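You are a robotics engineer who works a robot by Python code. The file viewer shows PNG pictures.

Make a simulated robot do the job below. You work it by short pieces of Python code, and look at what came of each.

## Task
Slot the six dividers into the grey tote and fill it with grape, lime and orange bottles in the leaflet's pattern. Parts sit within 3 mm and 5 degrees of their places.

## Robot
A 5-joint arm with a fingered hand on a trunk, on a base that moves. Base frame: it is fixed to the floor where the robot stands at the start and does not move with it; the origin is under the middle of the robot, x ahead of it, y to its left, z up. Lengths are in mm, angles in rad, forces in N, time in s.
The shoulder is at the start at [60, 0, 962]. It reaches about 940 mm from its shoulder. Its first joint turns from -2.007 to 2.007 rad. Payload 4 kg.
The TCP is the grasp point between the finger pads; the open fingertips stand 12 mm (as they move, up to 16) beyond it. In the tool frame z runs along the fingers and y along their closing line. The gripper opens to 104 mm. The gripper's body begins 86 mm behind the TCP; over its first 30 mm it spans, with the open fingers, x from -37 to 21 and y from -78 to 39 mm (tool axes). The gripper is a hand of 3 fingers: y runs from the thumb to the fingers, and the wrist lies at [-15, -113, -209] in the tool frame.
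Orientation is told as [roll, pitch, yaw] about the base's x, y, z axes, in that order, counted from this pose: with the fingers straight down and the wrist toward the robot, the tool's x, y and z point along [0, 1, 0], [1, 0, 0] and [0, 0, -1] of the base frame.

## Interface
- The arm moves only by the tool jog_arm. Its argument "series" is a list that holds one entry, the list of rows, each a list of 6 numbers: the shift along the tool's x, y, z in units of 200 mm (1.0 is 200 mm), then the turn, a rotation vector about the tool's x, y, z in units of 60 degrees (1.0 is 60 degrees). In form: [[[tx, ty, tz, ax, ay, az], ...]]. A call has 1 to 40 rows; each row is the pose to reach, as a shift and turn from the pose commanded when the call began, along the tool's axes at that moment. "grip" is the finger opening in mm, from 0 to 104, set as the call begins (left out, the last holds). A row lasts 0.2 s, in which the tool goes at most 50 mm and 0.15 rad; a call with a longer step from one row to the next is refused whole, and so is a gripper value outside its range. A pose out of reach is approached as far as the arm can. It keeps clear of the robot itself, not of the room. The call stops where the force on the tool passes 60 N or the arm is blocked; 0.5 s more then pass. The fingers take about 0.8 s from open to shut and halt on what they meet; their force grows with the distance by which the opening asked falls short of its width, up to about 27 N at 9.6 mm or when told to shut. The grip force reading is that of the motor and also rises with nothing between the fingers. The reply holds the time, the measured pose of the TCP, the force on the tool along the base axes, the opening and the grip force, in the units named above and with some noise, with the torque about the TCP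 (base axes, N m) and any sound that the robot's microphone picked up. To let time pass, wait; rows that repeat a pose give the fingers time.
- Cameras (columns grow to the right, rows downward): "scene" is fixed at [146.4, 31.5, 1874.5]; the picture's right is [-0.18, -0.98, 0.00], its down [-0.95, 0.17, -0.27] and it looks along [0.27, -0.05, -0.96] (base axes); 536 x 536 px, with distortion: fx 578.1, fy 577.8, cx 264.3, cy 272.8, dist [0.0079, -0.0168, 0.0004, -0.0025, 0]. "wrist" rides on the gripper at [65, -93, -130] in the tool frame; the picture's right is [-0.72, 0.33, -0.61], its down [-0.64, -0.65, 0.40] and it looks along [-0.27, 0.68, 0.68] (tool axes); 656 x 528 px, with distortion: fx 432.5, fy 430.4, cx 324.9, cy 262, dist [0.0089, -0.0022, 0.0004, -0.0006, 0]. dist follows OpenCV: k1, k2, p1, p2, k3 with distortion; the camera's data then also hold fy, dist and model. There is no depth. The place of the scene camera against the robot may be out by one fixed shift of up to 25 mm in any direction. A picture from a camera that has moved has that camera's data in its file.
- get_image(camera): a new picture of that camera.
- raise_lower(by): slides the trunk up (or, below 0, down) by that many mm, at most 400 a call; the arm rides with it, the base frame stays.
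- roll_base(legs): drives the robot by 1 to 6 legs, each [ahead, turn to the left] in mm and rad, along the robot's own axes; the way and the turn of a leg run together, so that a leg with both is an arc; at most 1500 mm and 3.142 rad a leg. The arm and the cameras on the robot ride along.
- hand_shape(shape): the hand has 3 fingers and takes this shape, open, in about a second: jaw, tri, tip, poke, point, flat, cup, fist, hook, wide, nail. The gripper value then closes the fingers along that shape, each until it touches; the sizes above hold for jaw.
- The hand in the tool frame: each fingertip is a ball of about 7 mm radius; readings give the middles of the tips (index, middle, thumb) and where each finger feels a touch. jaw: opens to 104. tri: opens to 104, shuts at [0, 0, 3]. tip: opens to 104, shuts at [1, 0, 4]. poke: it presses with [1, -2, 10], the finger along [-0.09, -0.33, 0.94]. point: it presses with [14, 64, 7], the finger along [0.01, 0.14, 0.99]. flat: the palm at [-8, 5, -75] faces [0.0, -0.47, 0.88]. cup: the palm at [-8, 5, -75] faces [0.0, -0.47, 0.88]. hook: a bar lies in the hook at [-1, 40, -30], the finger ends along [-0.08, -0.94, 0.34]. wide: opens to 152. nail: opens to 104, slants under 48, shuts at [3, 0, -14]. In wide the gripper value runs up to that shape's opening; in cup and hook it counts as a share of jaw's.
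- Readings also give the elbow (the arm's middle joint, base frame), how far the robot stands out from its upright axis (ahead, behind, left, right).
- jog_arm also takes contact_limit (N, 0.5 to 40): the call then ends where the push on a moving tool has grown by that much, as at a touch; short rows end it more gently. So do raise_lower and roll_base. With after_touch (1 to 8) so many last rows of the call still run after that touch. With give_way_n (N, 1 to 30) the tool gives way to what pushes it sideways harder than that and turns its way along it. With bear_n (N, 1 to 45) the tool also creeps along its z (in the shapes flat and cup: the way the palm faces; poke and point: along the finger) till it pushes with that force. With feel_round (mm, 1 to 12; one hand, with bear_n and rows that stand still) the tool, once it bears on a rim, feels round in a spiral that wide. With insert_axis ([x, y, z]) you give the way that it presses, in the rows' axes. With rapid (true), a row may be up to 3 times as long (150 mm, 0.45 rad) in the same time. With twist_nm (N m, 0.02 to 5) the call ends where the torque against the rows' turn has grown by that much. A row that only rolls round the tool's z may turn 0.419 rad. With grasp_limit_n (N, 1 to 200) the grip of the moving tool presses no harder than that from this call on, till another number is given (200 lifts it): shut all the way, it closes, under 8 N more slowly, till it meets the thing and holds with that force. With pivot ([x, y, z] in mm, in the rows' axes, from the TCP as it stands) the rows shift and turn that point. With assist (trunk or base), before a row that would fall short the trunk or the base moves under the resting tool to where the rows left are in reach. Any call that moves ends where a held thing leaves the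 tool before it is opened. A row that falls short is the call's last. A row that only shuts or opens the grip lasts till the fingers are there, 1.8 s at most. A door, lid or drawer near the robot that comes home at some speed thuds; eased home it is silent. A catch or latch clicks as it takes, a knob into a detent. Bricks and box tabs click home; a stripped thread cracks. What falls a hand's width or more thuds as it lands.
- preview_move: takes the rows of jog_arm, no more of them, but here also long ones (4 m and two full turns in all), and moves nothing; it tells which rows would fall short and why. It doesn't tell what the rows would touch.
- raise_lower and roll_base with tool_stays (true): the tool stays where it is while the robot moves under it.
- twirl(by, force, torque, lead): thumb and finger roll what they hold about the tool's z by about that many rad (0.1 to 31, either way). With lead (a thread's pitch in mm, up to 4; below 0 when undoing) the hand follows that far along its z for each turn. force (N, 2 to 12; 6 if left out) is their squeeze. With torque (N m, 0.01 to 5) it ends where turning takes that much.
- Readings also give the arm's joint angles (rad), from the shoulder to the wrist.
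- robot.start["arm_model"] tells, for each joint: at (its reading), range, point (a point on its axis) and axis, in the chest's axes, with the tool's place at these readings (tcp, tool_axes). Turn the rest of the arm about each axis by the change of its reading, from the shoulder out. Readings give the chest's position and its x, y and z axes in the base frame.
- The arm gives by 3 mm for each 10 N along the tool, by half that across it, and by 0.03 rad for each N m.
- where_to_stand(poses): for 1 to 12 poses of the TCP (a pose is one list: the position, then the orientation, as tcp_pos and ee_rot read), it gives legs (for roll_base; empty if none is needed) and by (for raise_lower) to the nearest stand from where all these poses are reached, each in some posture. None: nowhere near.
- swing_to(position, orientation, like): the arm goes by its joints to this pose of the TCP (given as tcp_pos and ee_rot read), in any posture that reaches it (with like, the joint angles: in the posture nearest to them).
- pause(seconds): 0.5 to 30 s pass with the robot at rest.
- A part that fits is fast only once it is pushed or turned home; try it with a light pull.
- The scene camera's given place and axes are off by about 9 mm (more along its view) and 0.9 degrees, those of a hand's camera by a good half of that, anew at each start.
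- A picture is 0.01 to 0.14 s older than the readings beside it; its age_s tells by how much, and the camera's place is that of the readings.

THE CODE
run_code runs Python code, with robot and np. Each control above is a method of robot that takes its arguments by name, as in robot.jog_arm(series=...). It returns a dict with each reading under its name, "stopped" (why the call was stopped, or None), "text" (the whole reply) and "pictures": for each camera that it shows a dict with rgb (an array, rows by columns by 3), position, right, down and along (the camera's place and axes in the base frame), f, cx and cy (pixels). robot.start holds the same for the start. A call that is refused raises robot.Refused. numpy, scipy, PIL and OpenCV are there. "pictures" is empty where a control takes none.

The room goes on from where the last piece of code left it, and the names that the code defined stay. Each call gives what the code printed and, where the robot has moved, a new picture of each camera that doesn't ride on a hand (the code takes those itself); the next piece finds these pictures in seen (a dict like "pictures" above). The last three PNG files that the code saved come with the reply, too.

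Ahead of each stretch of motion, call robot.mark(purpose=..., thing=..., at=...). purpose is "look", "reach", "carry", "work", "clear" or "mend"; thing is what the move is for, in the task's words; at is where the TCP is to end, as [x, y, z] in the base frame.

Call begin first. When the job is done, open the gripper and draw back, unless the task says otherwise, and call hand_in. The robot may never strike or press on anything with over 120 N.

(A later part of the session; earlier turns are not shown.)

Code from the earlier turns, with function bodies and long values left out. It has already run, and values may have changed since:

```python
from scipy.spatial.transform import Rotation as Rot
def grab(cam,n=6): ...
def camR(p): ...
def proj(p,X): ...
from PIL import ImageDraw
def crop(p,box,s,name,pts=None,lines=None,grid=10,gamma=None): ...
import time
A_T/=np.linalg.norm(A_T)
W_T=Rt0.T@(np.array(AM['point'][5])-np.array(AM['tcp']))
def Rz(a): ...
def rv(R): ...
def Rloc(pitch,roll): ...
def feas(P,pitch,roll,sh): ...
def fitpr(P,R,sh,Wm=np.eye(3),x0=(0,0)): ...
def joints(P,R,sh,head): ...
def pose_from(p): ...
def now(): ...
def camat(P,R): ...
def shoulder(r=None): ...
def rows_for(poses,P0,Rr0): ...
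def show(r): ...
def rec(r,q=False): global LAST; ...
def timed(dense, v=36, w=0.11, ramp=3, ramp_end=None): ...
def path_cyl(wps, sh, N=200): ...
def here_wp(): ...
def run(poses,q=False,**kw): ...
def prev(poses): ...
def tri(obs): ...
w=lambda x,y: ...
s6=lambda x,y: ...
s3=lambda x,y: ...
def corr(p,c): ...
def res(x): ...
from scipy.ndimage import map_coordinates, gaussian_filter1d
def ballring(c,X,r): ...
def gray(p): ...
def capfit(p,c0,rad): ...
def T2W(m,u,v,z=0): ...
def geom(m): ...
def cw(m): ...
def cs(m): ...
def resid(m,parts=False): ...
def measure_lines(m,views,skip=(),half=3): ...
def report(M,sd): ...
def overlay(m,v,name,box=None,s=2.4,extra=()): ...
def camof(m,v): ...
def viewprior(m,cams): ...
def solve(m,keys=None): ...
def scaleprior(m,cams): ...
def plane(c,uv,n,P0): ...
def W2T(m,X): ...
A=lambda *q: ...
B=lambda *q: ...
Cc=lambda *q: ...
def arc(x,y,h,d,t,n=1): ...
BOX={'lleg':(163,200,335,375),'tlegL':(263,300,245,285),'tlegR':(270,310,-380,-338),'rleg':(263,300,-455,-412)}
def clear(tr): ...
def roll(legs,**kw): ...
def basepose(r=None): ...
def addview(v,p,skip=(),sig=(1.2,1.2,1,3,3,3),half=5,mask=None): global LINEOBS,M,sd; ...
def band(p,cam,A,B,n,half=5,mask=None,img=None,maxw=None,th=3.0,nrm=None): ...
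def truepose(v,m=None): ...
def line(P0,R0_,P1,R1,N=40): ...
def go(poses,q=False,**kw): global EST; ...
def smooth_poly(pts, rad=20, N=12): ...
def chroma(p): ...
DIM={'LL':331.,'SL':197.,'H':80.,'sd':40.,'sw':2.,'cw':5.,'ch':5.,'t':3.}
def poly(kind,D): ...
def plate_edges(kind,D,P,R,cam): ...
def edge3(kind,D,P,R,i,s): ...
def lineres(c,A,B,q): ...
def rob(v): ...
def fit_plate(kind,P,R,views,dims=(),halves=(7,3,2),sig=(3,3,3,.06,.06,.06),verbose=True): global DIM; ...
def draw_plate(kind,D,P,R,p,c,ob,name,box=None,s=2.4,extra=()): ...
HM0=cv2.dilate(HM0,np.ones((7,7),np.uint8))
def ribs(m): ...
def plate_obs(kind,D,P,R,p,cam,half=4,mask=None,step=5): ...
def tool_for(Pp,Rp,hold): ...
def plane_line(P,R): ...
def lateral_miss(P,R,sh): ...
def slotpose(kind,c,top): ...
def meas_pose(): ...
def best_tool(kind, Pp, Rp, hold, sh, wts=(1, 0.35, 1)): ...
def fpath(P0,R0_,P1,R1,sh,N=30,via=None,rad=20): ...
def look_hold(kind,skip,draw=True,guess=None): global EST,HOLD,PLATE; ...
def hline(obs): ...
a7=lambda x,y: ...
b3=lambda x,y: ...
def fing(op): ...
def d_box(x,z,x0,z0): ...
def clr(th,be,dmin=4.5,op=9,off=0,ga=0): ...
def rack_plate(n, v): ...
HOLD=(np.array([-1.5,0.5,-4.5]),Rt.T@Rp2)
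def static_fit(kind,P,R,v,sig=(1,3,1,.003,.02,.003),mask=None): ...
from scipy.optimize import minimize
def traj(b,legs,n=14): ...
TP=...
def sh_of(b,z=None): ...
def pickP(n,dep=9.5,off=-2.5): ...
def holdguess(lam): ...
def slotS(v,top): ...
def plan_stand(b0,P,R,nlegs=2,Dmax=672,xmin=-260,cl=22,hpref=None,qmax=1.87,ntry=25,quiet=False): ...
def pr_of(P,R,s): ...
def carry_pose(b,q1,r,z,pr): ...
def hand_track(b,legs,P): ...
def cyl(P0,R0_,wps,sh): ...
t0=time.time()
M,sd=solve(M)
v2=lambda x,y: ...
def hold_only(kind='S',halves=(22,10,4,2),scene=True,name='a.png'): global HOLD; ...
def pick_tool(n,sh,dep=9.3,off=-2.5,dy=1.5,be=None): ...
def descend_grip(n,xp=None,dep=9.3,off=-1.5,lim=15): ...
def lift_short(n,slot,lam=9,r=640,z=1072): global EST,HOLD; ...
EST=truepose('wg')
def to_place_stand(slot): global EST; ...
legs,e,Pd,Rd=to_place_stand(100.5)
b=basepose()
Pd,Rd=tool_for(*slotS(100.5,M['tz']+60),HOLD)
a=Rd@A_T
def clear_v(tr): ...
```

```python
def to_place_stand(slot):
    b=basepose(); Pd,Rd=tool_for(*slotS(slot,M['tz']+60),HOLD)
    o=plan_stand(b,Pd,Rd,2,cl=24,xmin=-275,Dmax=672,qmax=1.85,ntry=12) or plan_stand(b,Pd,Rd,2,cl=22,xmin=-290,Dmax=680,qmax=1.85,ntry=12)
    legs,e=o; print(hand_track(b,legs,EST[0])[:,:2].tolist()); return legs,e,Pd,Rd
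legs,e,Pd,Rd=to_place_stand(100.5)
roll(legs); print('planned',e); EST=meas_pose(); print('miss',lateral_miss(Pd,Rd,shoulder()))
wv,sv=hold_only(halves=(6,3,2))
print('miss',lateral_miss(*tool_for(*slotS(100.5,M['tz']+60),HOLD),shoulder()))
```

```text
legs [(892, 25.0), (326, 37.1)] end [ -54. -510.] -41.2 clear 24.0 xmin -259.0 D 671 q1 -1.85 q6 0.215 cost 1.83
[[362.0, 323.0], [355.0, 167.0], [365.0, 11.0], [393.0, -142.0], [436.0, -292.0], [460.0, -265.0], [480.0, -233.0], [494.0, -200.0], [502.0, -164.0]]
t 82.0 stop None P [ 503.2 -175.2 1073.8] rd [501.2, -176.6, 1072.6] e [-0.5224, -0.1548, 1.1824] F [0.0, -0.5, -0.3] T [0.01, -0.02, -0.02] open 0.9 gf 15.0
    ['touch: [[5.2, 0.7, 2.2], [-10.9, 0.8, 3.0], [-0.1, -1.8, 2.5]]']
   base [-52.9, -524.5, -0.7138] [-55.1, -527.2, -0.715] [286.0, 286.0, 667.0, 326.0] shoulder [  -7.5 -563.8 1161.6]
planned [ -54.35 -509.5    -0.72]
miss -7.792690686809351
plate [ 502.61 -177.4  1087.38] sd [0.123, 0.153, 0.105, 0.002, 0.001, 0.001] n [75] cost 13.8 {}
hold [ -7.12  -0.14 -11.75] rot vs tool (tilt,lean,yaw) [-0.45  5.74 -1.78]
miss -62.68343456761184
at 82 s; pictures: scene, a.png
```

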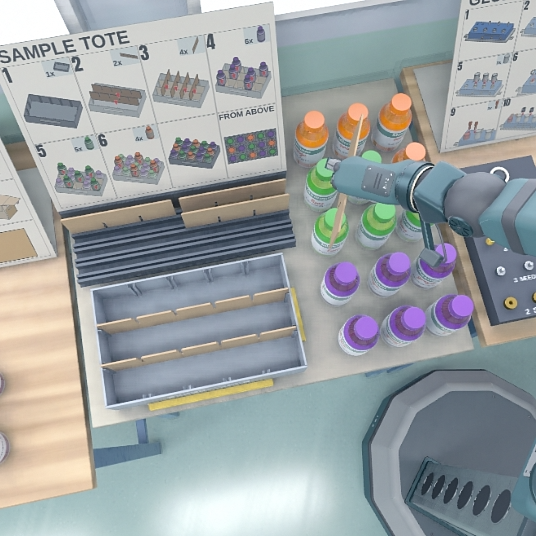

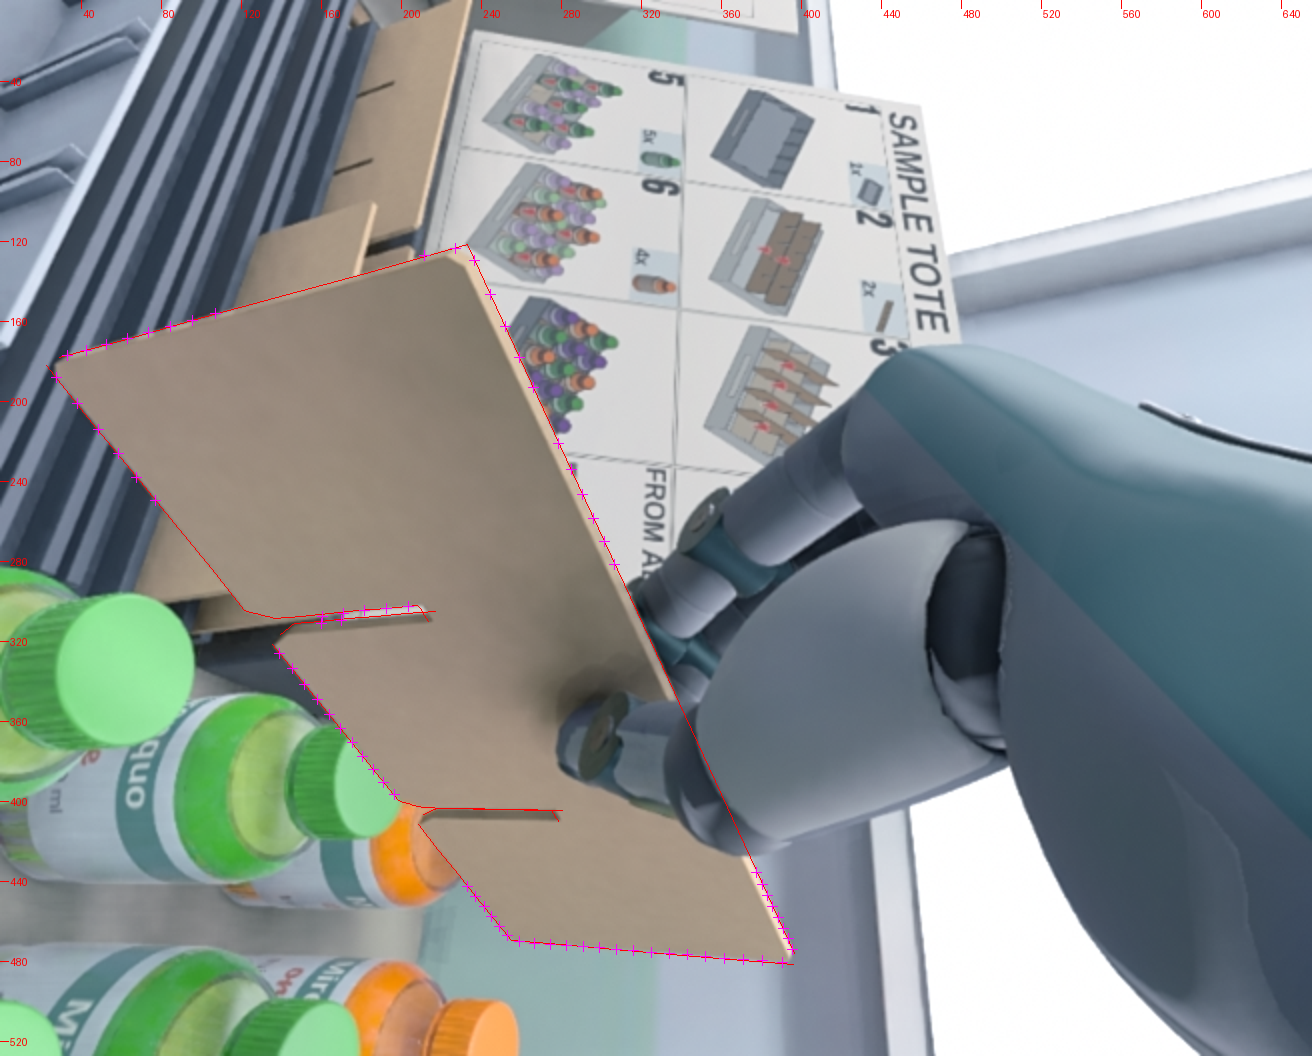

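```python
def trim_for(slot,hold):
    b=basepose(); P,R=tool_for(*slotS(slot,M['tz']+60),hold)
    f=lambda d:lateral_miss(P,R,sh_of(arc(*b,d,0)[-1])); d=-f(0)/(f(1)-f(0)); return d,arc(*b,d,0)[-1]
d,b2=trim_for(100.5,HOLD); b=basepose(); sh=shoulder(); print(d,b2,clear_v(b2[None]))
TOPL=M['tz']+15
Pd,Rd=tool_for(*slotS(100.5,TOPL+85+14),HOLD); print(joints(Pd,Rd,sh_of(b2),b2[2]))
Pq=Pd+np.r_[b[:2]-b2[:2],0]; xq=fitpr(Pq,Rd,sh,x0=here_wp()[1:])[0]
ps=timed(cyl(*EST,[(np.r_[(EST[0][:2]*.4+Pq[:2]*.6),1062],(xq+here_wp()[1:])/2),(Pq,xq)],sh),v=36,w=.1,ramp=3)
go(ps)
wv,sv=hold_only(halves=(6,3,2)); print(trim_for(100.5,HOLD))
```

```text
-64.11616583602361 [-101.37 -482.52   -0.71] [67.4]
{'D': 671, 'q1': np.float64(-1.783), 'q2': np.float64(1.161), 'q4': np.float64(0.771), 'q6': np.float64(0.32), 'off': np.float64(0.0), 'elbow': array([ 101., -236., 1262.]), 'wrist': array([ 267.,   67., 1172.])}
t 85.4 stop None P [400.6 159.1 993.2] rd [400.4, 157.3, 992.0] e [-0.5124, -0.096, 1.601] F [-0.8, -0.3, -0.3] T [-0.01, -0.03, -0.02] open 0.9 gf 15.6
    ['touch: [[4.5, 1.1, 3.7], [-10.9, 1.4, 2.6], [0.9, -2.7, 3.0]]', "joints allow a turn about the tool's z of: [0.0, 0.0]"]
    rows 14 err [-0.9 -1.  -2.5] [-0.2   0.25 -0.12] tips [[4.9, 5.2, 2.9], [-10.9, 5.9, 3.1], [0.3, -6.9, 1.9]]
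plate [ 401.69  158.48 1006.57] sd [0.159, 0.286, 0.203, 0.002, 0.002, 0.002] n [56] cost 16.6 {}
hold [ -7.54   0.65 -11.13] rot vs tool (tilt,lean,yaw) [-0.53  5.99 -1.82]
(np.float64(-61.38444769657435), array([ -99.22, -484.43,   -0.71]))
at 85 s; pictures: scene, a.png
```

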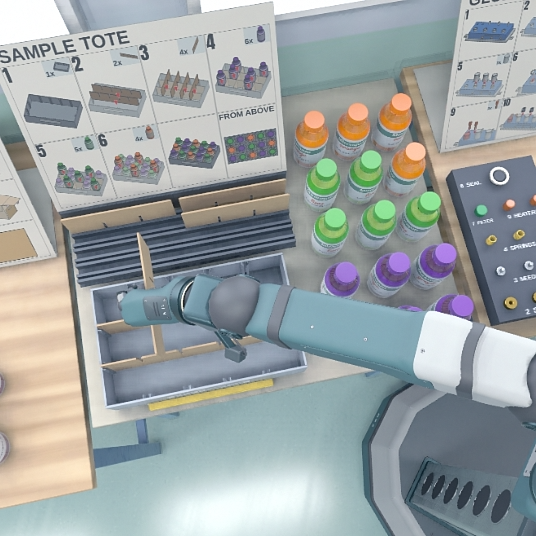

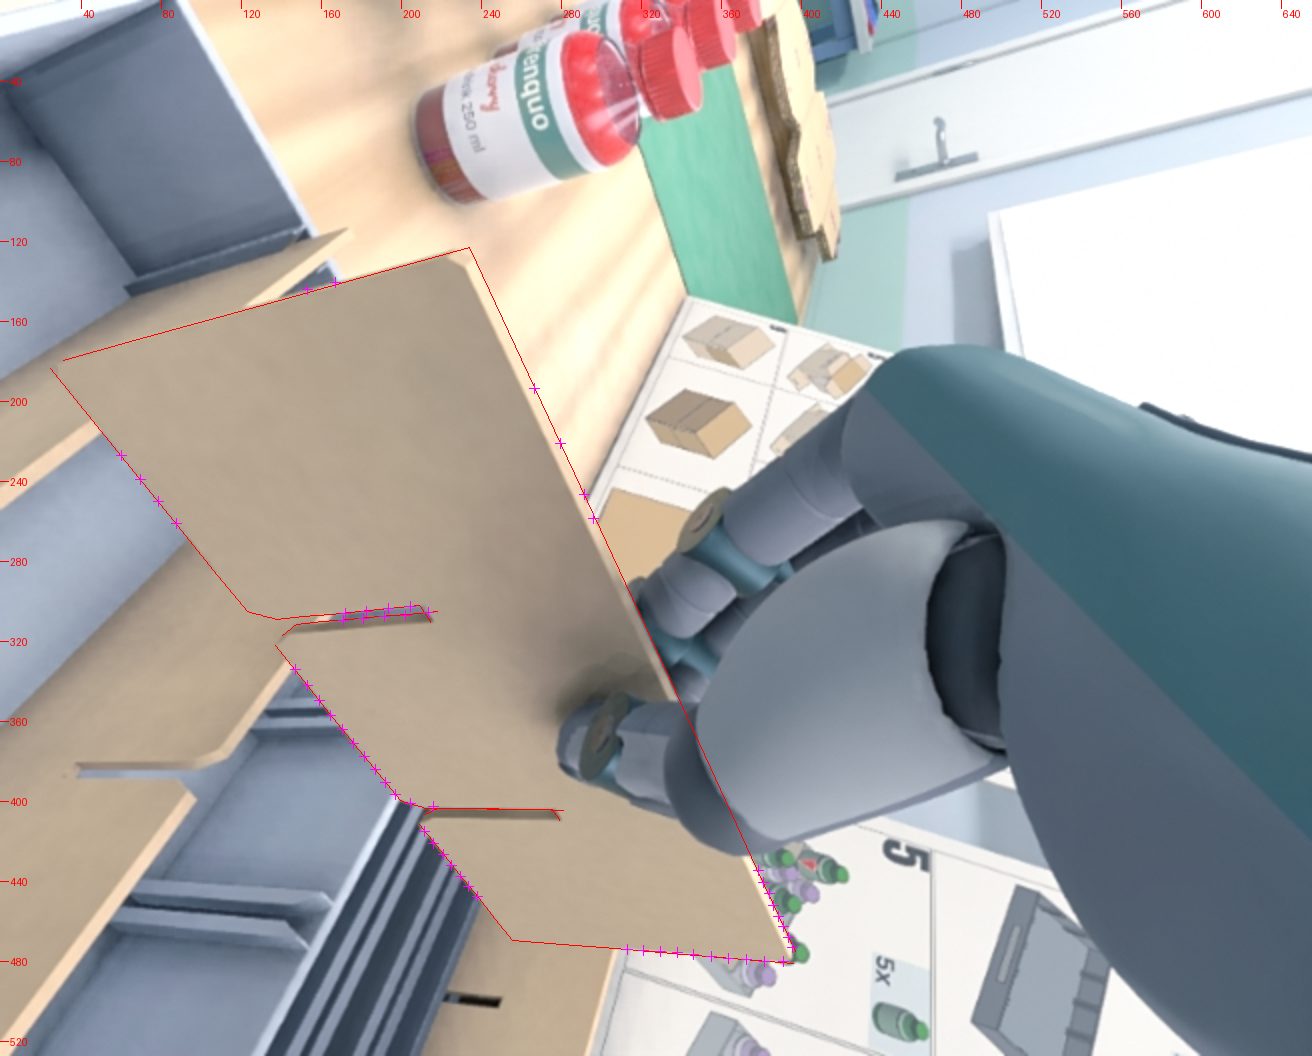

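```python
roll([[-62,0]]); EST=meas_pose(); sh=shoulder()
wv=grab('wrist',6); sv=grab('scene',8)
# ---------- general edge model of the tote and what stands in it
INST={'LA':('L',np.array([-33.3,0.7,15.]),np.eye(3)),'LB':('L',np.array([33.4,-0.9,15.]),np.eye(3))}
def inst_world(m=None):
    m=m or M; return [(k,T2W(m,*p),Rz(m['tyaw'])@R) for k,p,R in INST.values()]
def tote_segs():
    S=[]
    for a,b in((102.5,169.5),(99.5,166.5)):
        c=[(a,b),(a,-b),(-a,-b),(-a,b)]
        S+=[(T2W(M,*c[i]),T2W(M,*c[(i+1)%4])) for i in range(4)]
    S+=[(T2W(M,*c[i],-70),T2W(M,*c[(i+1)%4],-70)) for i in range(4)]
    for v in(-100.5,-33.5,33.5,100.5):
        for su in(-1,1):
            for dv,z0 in((-6.2,-1),(-2.2,-9),(2.2,-9),(6.2,-1)): S.append((T2W(M,su*93.5,v+dv,z0),T2W(M,su*93.5,v+dv,-68)))
    for u in(-33.5,33.5):
        for sv_ in(-1,1):
            for du,z0 in((-6.2,-1),(6.2,-1)): S.append((T2W(M,u+du,sv_*160.5,z0),T2W(M,u+du,sv_*160.5,-68)))
    return S
def plate_segs(kind,P,R,cam):
    S=[]; pts=poly(kind,DIM); near=np.sign((R.T@(cam['position']-P))[0])
    for i,s,m in plate_edges(kind,DIM,P,R,cam):
        S.append(edge3(kind,DIM,P,R,i,s))
        if s!=near and abs(pts[i][1])<.1 and abs(pts[(i+1)%len(pts)][1])<.1: S.append(edge3(kind,DIM,P,R,i,near))
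    return S
from matplotlib.path import Path as MPath
def hidden(X,c,plates,grow=0):
    h=np.zeros(len(X),bool); o=c['position']
    for kind,P,R in plates:
        a=R.T@(o-P); b=(X-P)@R; pp=MPath(poly(kind,DIM))
        for xx in(-1.3,1.3):
            t=(xx-a[0])/(b[:,0]-a[0]+1e-9); q=a[1:]+(b[:,1:]-a[1:])*t[:,None]; dist=(1-t)*np.linalg.norm(b-a,axis=1)
            ins=pp.contains_points(q)
            if grow:
                for g in((grow,0),(-grow,0),(0,grow),(0,-grow)): ins|=pp.contains_points(q+g)&(dist>12)
            h|=ins&(t>0)&(dist>.8)&((np.abs(b[:,0])>1.6)|(dist>6))
    a=W2T(M,o); b=W2T(M,X)
    for ax,val,lim in((0,101,168),(0,-101,168),(1,168,101),(1,-168,101)):
        t=(val-a[ax])/(b[:,ax]-a[ax]+1e-9); q=a+(b-a)*t[:,None]
        h|=(t>0)&(t<1)&(np.abs(q[:,1-ax])<lim)&(q[:,2]<(-.2 if not grow else 1.5))&(q[:,2]>-74)&(np.abs(b[:,ax]-val)>1.6)
    return h
def samples(segs,c,plates,mask,shape,step=4):
    X=[];D=[]
    for A,B in segs:
        l=np.linalg.norm(B-A); n=max(1,int(l/step)); t=(np.arange(n)+.5)/n; X.append(A+np.outer(t,B-A)); D.append(np.tile((B-A)/l,(n,1)))
    X=np.concatenate(X);D=np.concatenate(D); k=(X-c['position'])@c['along']>40; X,D=X[k],D[k]
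    cc=(X-c['position'])@camR(c); k=np.hypot(cc[:,0],cc[:,1])/cc[:,2]<1.1; X,D=X[k],D[k]
    q=proj(c,X); k=(q[:,0]>6)&(q[:,0]<shape[1]-7)&(q[:,1]>6)&(q[:,1]<shape[0]-7); X,D,q=X[k],D[k],q[k]
    k=~hidden(X,c,plates,grow=2.5)
    if mask is not None: k&=mask[q[:,1].astype(int),q[:,0].astype(int)]==0
    return X[k],D[k]
from scipy.ndimage import gaussian_filter
def grads(p,s):
    key='gr%.1f'%s
    if key not in p:
        a=p['rgb'].astype(float); a=np.dstack([a.mean(2),(a[...,0]-a[...,2])*.7])
        p[key]=[[gaussian_filter(a[...,k],s,order=o)*s for k in range(2)] for o in((0,1),(1,0))]
    return p[key]
def escore(p,c,X,D,s):
    q=proj(c,X); d=proj(c,X+D*.1)-q; d/=np.linalg.norm(d,axis=1)[:,None]; gx,gy=grads(p,s); e=0
    for k in range(2):
        e=e+(-d[:,1]*map_coordinates(gx[k],[q[:,1],q[:,0]],order=1,mode='nearest')+d[:,0]*map_coordinates(gy[k],[q[:,1],q[:,0]],order=1,mode='nearest'))**2
    return np.log1p(np.sqrt(e)/3)
def moved(c,o,e):
    c=dict(c); Q=Rot.from_rotvec(e[3:]/1000).as_matrix(); c['position']=o+Q@(c['position']-o)+e[:3]
    for k in('right','down','along'): c[k]=Q@c[k]
    return c
def locate(wv,held=None,mask=None,extra=()):
    P,R=pose_from(wv); c0=corr(wv,cw(M)); pl=inst_world(); occ=pl+([(held,P+R@HOLD[0],R@HOLD[1])] if held else [])+list(extra)
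    segs=tote_segs()+[s for k,p_,r_ in pl for s in plate_segs(k,p_,r_,c0)]
    X,D=samples(segs,c0,occ,HM0 if mask is None else mask,wv['rgb'].shape); sg=np.array([1,1,1,2.2,2.2,2.2]); best=None
    f=lambda e,s:-escore(wv,moved(c0,P,e*sg),X,D,s).sum()*.25+.5*e@e
    rg=np.random.default_rng(1)
    for k in range(5):
        e=np.zeros(6) if k==0 else rg.normal(0,.8,6)
        for s in(1.6,.9): r=minimize(f,e,args=(s,),method='BFGS',options=dict(eps=.02,maxiter=25)); e=r.x
        if best is None or r.fun<best.fun: best=r
    e=best.x*sg; c=moved(c0,P,e); print('  locate',e.round(2),'n',len(X),'score',round(escore(wv,c0,X,D,.9).mean(),2),'->',round(escore(wv,c,X,D,.9).mean(),2))
    return c,(P+e[:3],Rot.from_rotvec(e[3:]/1000).as_matrix()@R),X
def dots(p,c,X,name,s=2,box=None,lines=None):
    H,W=p['rgb'].shape[:2]; box=box or(0,0,W,H); im=crop(p,box,s,None,lines=lines,grid=40); d=ImageDraw.Draw(im)
    for u,v in proj(c,X): x,y=(u-box[0]+.5)*s,(v-box[1]+.5)*s; d.ellipse([x-1,y-1,x+1,y+1],fill=(255,0,255))
    im.save(name)
def look_short(slot,wv=None,sv=None,draw=True):
    global EST,HOLD,PLATE
    wv=wv or grab('wrist',5); sv=sv or grab('scene',6)
    c,EST,X=locate(wv,'S')
    Pg,Rg=EST[0]+EST[1]@HOLD[0],EST[1]@HOLD[1]
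    Pp,Rp,_,O=fit_plate('S',Pg,Rg,[(wv,c,HM0),(sv,camof(M,'s0'),None)],halves=(4,2),sig=(1,1,1,.02,.02,.02))
    HOLD=(EST[1].T@(Pp-EST[0]),EST[1].T@Rp); PLATE=(Pp,Rp); Ri=slotS(slot,0)[1]
    print('  tool',EST[0].round(1),'hold',HOLD[0].round(2),'lower corners',[(W2T(M,Pp+Rp@[0,s*97.5,-85])-[0,slot,0]).round(2).tolist() for s in(1,-1)],'top',(W2T(M,Pp)-[0,slot,0]).round(2),'tilt,lean,yaw',np.degrees(rv(Ri.T@Rp)).round(2))
    if draw:
        dots(wv,c,X,'a.png',lines=[proj(c,np.linspace(*edge3('S',DIM,Pp,Rp,i,sg),6)) for i,sg,m in plate_edges('S',DIM,Pp,Rp,c)])
        draw_plate('S',DIM,Pp,Rp,sv,camof(M,'s0'),O[1],'b.png',(70,230,330,430),4.5,extra=ribs(M))
t0=time.time(); look_short(100.5,wv,sv); print(time.time()-t0, meas_pose()[0])
```

```text
t 86.9 stop None P [355.4 201.2 993.5] rd [355.4, 198.5, 992.8] e [-0.5133, -0.0975, 1.6008] F [-1.2, -0.3, -0.2] T [-0.03, 0.02, -0.03] open 0.9 gf 15.3
    ['touch: [[4.9, 0.3, 3.3], [-10.3, 1.1, 2.4], [-0.1, -1.9, 3.2]]']
   base [-100.0, -483.8, -0.7146] [-99.9, -484.9, -0.716] [286.0, 286.0, 850.0, 326.0] shoulder [ -54.7 -523.1 1160.7]
Traceback (most recent call last):
  File "code55", line 27, in <module>
    from matplotlib.path import Path as MPath
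ModuleNotFoundError: No module named 'matplotlib'
at 87 s; pictures: scene
```

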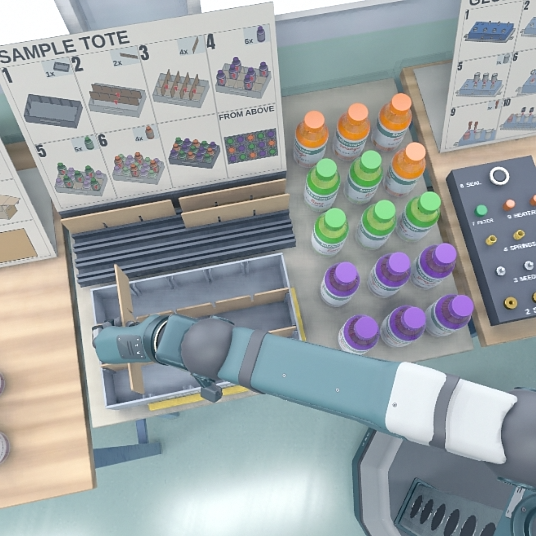

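```python
class MPath:
    def __init__(s,p): s.p=np.array(p)
    def contains_points(s,q):
        a=s.p[None]; b=np.roll(s.p,-1,0)[None]; x=q[:,:1]; y=q[:,1:]
        return (((a[...,1]>y)!=(b[...,1]>y))&(x<(b[...,0]-a[...,0])*(y-a[...,1])/(b[...,1]-a[...,1]+1e-12)+a[...,0])).sum(1)%2==1
def hidden(X,c,plates,grow=0):
    h=np.zeros(len(X),bool); o=c['position']
    for kind,P,R in plates:
        a=R.T@(o-P); b=(X-P)@R; pp=MPath(poly(kind,DIM))
        for xx in(-1.3,1.3):
            t=(xx-a[0])/(b[:,0]-a[0]+1e-9); q=a[1:]+(b[:,1:]-a[1:])*t[:,None]; dist=(1-t)*np.linalg.norm(b-a,axis=1)
            ins=pp.contains_points(q)
            if grow:
                for g in((grow,0),(-grow,0),(0,grow),(0,-grow)): ins|=pp.contains_points(q+g)&(dist>12)
            h|=ins&(t>0)&(dist>.8)&(np.abs(b[:,0])>1.6)
    a=W2T(M,o); b=W2T(M,X)
    for ax,val,lim in((0,101,168),(0,-101,168),(1,168,101),(1,-168,101)):
        t=(val-a[ax])/(b[:,ax]-a[ax]+1e-9); q=a+(b-a)*t[:,None]
        h|=(t>0)&(t<1)&(np.abs(q[:,1-ax])<lim)&(q[:,2]<(-.2 if not grow else 1.5))&(q[:,2]>-74)&((np.abs(b[:,ax]-val)>1.6)|(b[:,2]<-5))
    return h
def samples(segs,c,plates,mask,shape,step=4):
    X=[];D=[]
    for A,B in segs:
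        l=np.linalg.norm(B-A); n=max(1,int(l/step)); t=(np.arange(n)+.5)/n; X.append(A+np.outer(t,B-A)); D.append(np.tile((B-A)/l,(n,1)))
    X=np.concatenate(X);D=np.concatenate(D); k=(X-c['position'])@c['along']>40; X,D=X[k],D[k]
    cc=(X-c['position'])@camR(c); k=np.hypot(cc[:,0],cc[:,1])/cc[:,2]<1.1; X,D=X[k],D[k]
    q=proj(c,X); k=(q[:,0]>6)&(q[:,0]<shape[1]-7)&(q[:,1]>6)&(q[:,1]<shape[0]-7); X,D,q=X[k],D[k],q[k]
    k=~hidden(X,c,plates,grow=2.5)
    if mask is not None: k&=mask[q[:,1].astype(int),q[:,0].astype(int)]==0
    return X[k],D[k]
from scipy.ndimage import gaussian_filter
def grads(p,s):
    key='gr%.1f'%s
    if key not in p:
        a=p['rgb'].astype(float); a=np.dstack([a.mean(2),(a[...,0]-a[...,2])*.7])
        p[key]=[[gaussian_filter(a[...,k],s,order=o)*s for k in range(2)] for o in((0,1),(1,0))]
    return p[key]
def escore(p,c,X,D,s):
    q=proj(c,X); d=proj(c,X+D*.1)-q; d/=np.linalg.norm(d,axis=1)[:,None]; gx,gy=grads(p,s); e=0
    for k in range(2):
        e=e+(-d[:,1]*map_coordinates(gx[k],[q[:,1],q[:,0]],order=1,mode='nearest')+d[:,0]*map_coordinates(gy[k],[q[:,1],q[:,0]],order=1,mode='nearest'))**2
    return np.log1p(np.sqrt(e)/3)
def moved(c,o,e):
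    c=dict(c); Q=Rot.from_rotvec(e[3:]/1000).as_matrix(); c['position']=o+Q@(c['position']-o)+e[:3]
    for k in('right','down','along'): c[k]=Q@c[k]
    return c
def locate(wv,held=None,mask=None,extra=()):
    P,R=pose_from(wv); c0=corr(wv,cw(M)); pl=inst_world(); occ=pl+([(held,P+R@HOLD[0],R@HOLD[1])] if held else [])+list(extra)
    segs=tote_segs()+[s for k,p_,r_ in pl for s in plate_segs(k,p_,r_,c0)]
    X,D=samples(segs,c0,occ,HM0 if mask is None else mask,wv['rgb'].shape); sg=np.array([1,1,1,2.2,2.2,2.2]); best=None
    f=lambda e,s:-escore(wv,moved(c0,P,e*sg),X,D,s).sum()*.25+.5*e@e
    rg=np.random.default_rng(1)
    for k in range(6):
        e=np.zeros(6) if k==0 else rg.normal(0,.9,6)
        for s in(1.6,.9): r=minimize(f,e,args=(s,),method='BFGS',options=dict(eps=.01,maxiter=25)); e=r.x
        if best is None or r.fun<best.fun: best=r
    e=best.x*sg; c=moved(c0,P,e); print('  locate',e.round(2),'n',len(X),'score',round(escore(wv,c0,X,D,.9).mean(),2),'->',round(escore(wv,c,X,D,.9).mean(),2))
    return c,(P+e[:3],Rot.from_rotvec(e[3:]/1000).as_matrix()@R),X
def dots(p,c,X,name,s=2,box=None,lines=None):
    H,W=p['rgb'].shape[:2]; box=box or(0,0,W,H); im=crop(p,box,s,None,lines=lines,grid=40); d=ImageDraw.Draw(im)
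    for u,v in proj(c,X): x,y=(u-box[0]+.5)*s,(v-box[1]+.5)*s; d.ellipse([x-1,y-1,x+1,y+1],fill=(255,0,255))
    im.save(name)
def look_short(slot,wv=None,sv=None,draw=True):
    global EST,HOLD,PLATE
    wv=wv or grab('wrist',5); sv=sv or grab('scene',6)
    c,EST,X=locate(wv,'S')
    Pg,Rg=EST[0]+EST[1]@HOLD[0],EST[1]@HOLD[1]
    Pp,Rp,_,O=fit_plate('S',Pg,Rg,[(wv,c,HM0),(sv,camof(M,'s0'),None)],halves=(4,2),sig=(1,1,1,.02,.02,.02))
    HOLD=(EST[1].T@(Pp-EST[0]),EST[1].T@Rp); PLATE=(Pp,Rp); Ri=slotS(slot,0)[1]
    print('  tool',EST[0].round(1),'hold',HOLD[0].round(2),'lower corners',[(W2T(M,Pp+Rp@[0,s*97.5,-85])-[0,slot,0]).round(2).tolist() for s in(1,-1)],'top',(W2T(M,Pp)-[0,slot,0]).round(2),'tilt,lean,yaw',np.degrees(rv(Ri.T@Rp)).round(2))
    if draw:
        dots(wv,c,X,'a.png',lines=[proj(c,np.linspace(*edge3('S',DIM,Pp,Rp,i,sg),6)) for i,sg,m in plate_edges('S',DIM,Pp,Rp,c)])
        draw_plate('S',DIM,Pp,Rp,sv,camof(M,'s0'),O[1],'b.png',(70,230,330,430),4.5,extra=ribs(M))
t0=time.time(); look_short(100.5,wv,sv); print(time.time()-t0, meas_pose()[0])
```

```text
locate [ 0.52 -1.55 -0.4  -0.36  0.82  0.55] n 238 score 1.18 -> 1.67
plate [ 357.08  199.16 1006.45] sd [0.091, 0.144, 0.107, 0.001, 0.001, 0.001] n [68, 46] cost 45.0 {}
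  tool [356.  199.6 993.1] hold [ -7.49   0.8  -11.05] lower corners [[-93.96, -1.01, 26.93], [101.04, -1.49, 26.52]] top [  3.72  -0.5  111.72] tilt,lean,yaw [ 0.12  0.51 -0.14]
9.432162046432495 [355.42 199.83 993.17]
at 87 s; pictures: a.png, b.png
```

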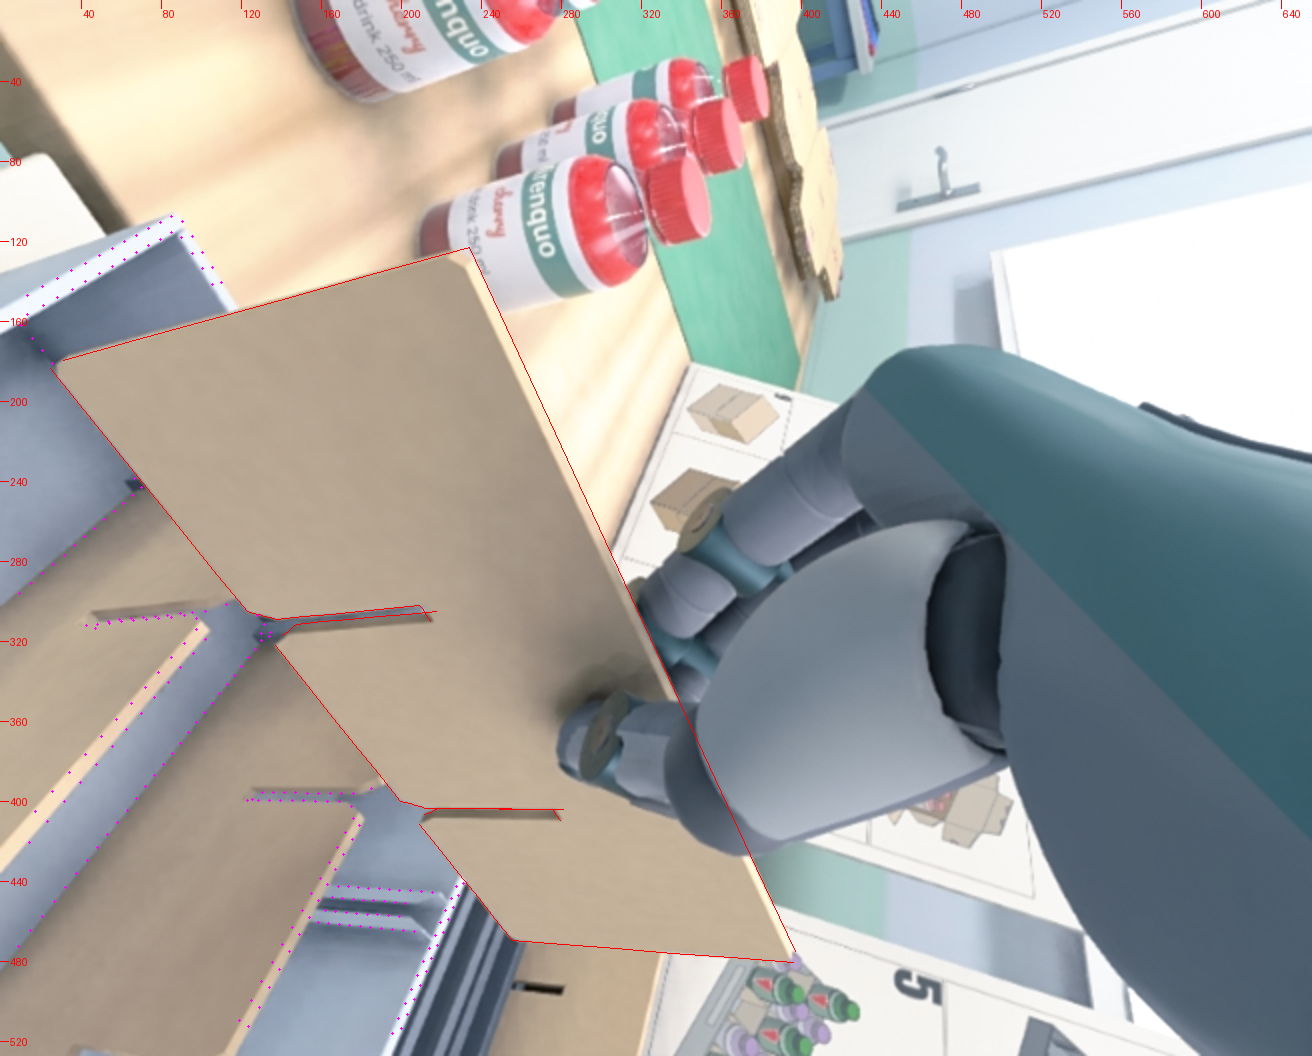

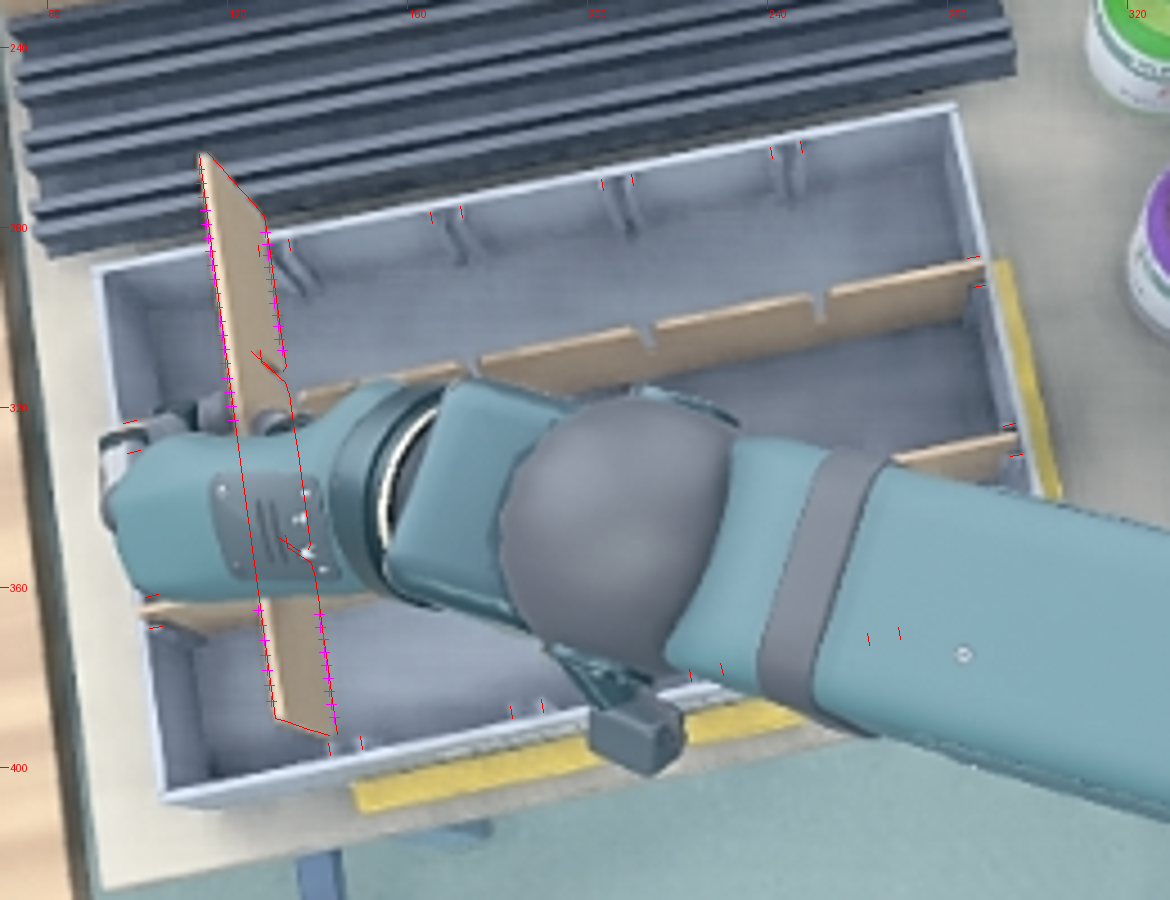

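```python
def short_tool(slot,top,sh): return best_tool('S',*slotS(slot,top),HOLD,sh,wts=(1,.5,1))
P1,R1,x,e=short_tool(100.5,M['tz']+85+22,sh); print(P1,e)
P2=P1+[0,0,-18]
go(timed(line(*EST,P1,R1,10)+line(P1,R1,P2,R1,10)[1:],v=5,ramp=0,ramp_end=1),contact_limit=4)
look_short(100.5)
```

```text
[352.19 200.4  988.41] [-0.07  0.14 -0.09]
t 89.2 stop None P [352.6 201.3 971.4] rd [351.9, 200.4, 970.5] e [-0.5142, -0.1061, 1.6015] F [0.6, -0.1, 0.2] T [-0.01, -0.02, 0.03] open 0.9 gf 14.9
    ['touch: [[4.8, 1.1, 3.5], [-11.0, 0.8, 3.0], [-0.2, -2.6, 2.9]]', "joints allow a turn about the tool's z of: [0.0, 0.0]"]
    rows 6 err [0.1 0.5 0.5] [ 0.18  0.08 -0.13] tips [[4.9, 5.2, 2.9], [-10.9, 5.9, 3.1], [0.3, -6.9, 1.9]]
  locate [-0.31 -0.63 -0.39 -0.05  1.23  1.  ] n 233 score 1.33 -> 1.62
plate [353.38 200.28 984.18] sd [0.09, 0.154, 0.116, 0.001, 0.001, 0.001] n [59, 46] cost 46.7 {}
  tool [352.3 200.7 971. ] hold [ -7.36   0.92 -10.92] lower corners [[-97.43, 0.97, 4.4], [97.56, 0.41, 4.5]] top [ 0.02  0.63 89.45] tilt,lean,yaw [-0.03 -0.04 -0.17]
at 89 s; pictures: scene, a.png, b.png
```

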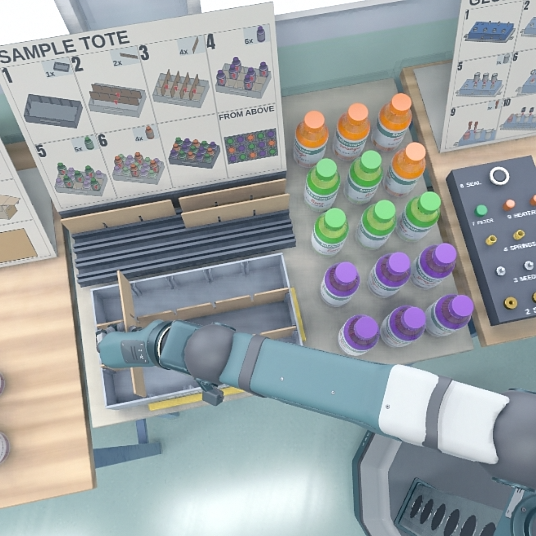

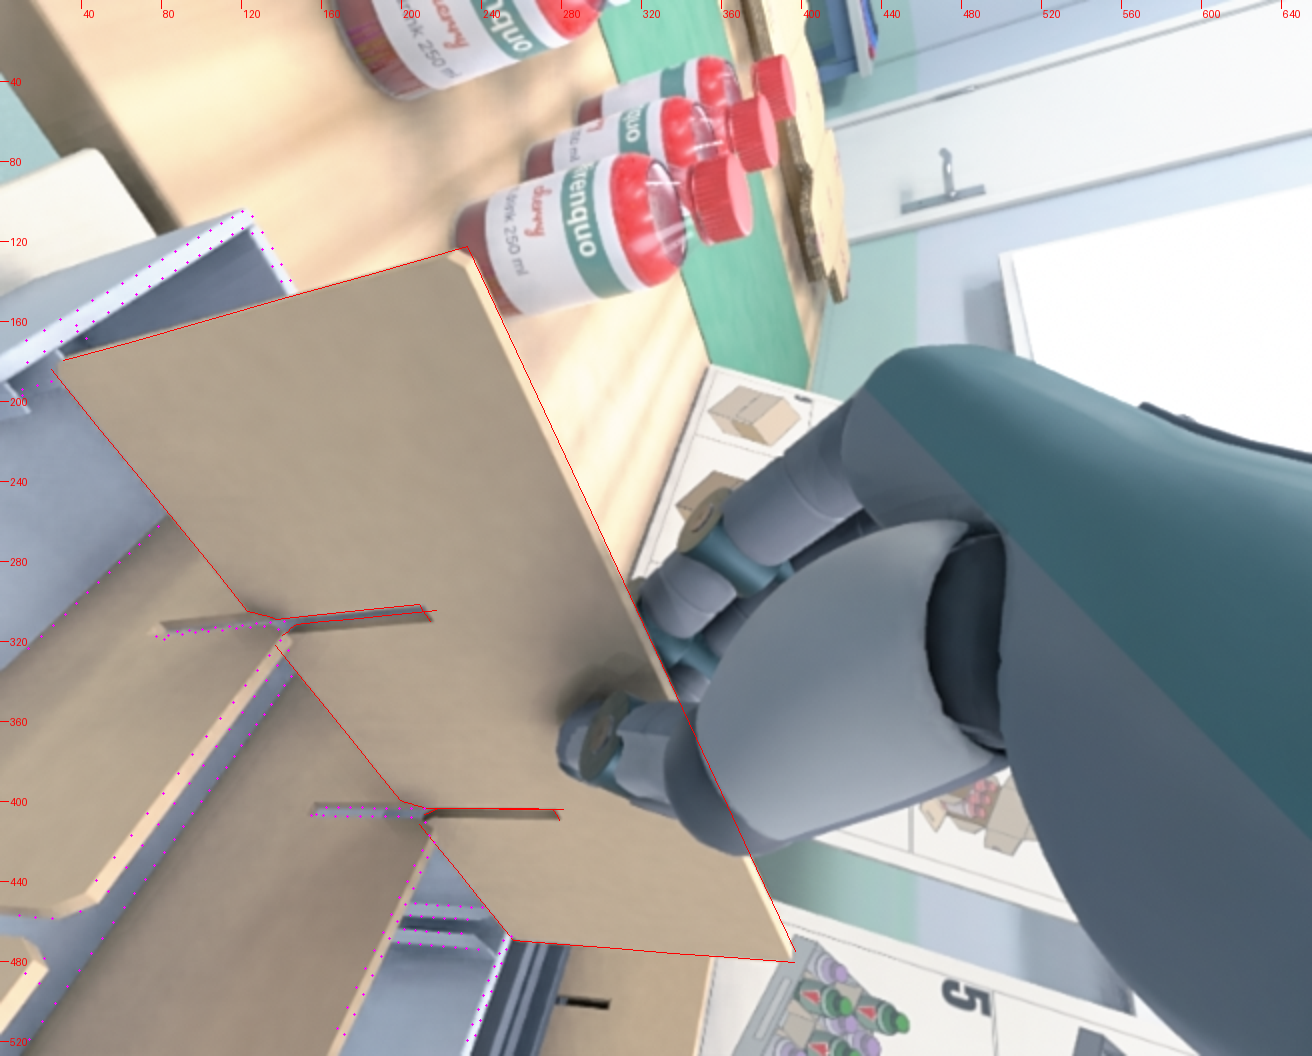

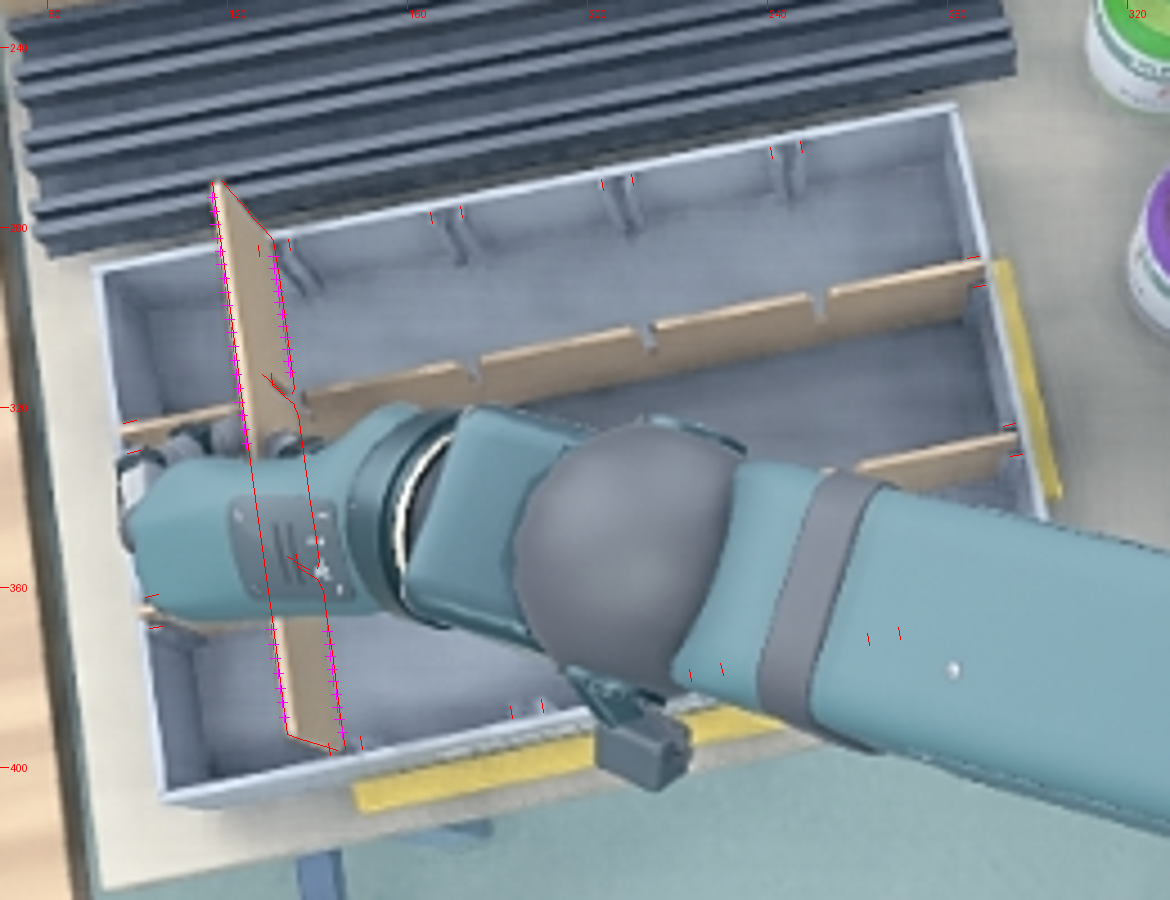

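```python
def insert_short(slot):
    sh=shoulder(); Pp,Rp=PLATE; low=W2T(M,Pp+Rp@[0,0,-85]); err=(low-[0,slot,0])*[1,1,0]
    x0=fitpr(*EST,sh,x0=here_wp()[1:])[0]
    P1=EST[0]-0.6*err+[0,0,-2]; R1=feas(P1,*x0,sh)[0]; P2=P1+[0,0,-(low[2]+70-2+1.6)]
    return go([(P1,R1)]+timed(line(P1,R1,P2,R1),v=5,ramp=0,ramp_end=0),contact_limit=7)
insert_short(100.5)
look_short(100.5)
```

```text
t 92.7 stop None P [351.7 201.3 897.4] rd [351.3, 199.4, 897.8] e [-0.5152, -0.1078, 1.6011] F [1.3, -0.2, 3.8] T [-0.03, 0.02, 0.01] open 0.5 gf 15.0
    ['touch: [[5.9, 1.0, 2.9], [-11.5, 1.3, 3.1], [0.2, -1.7, 2.4]]', "joints allow a turn about the tool's z of: [0.0, 0.0]"]
    rows 16 err [-0.8  0.1  2.6] [ 0.21 -0.   -0.02] tips [[6.3, 4.6, 3.0], [-10.9, 5.9, 3.1], [0.3, -6.9, 1.9]]
  locate [ 0.33 -0.6  -0.44  0.72 -0.2  -1.07] n 264 score 1.36 -> 1.56
plate [353.   201.09 908.94] sd [0.119, 0.246, 0.168, 0.005, 0.002, 0.004] n [17, 32] cost 13.4 {}
  tool [352.1 200.7 897. ] hold [-6.66  1.65 -9.86] lower corners [[-98.74, 1.93, -69.77], [96.25, 1.69, -71.8]] top [-0.36  1.44 14.21] tilt,lean,yaw [ 0.6  -0.25 -0.07]
at 93 s; pictures: scene, a.png, b.png
```

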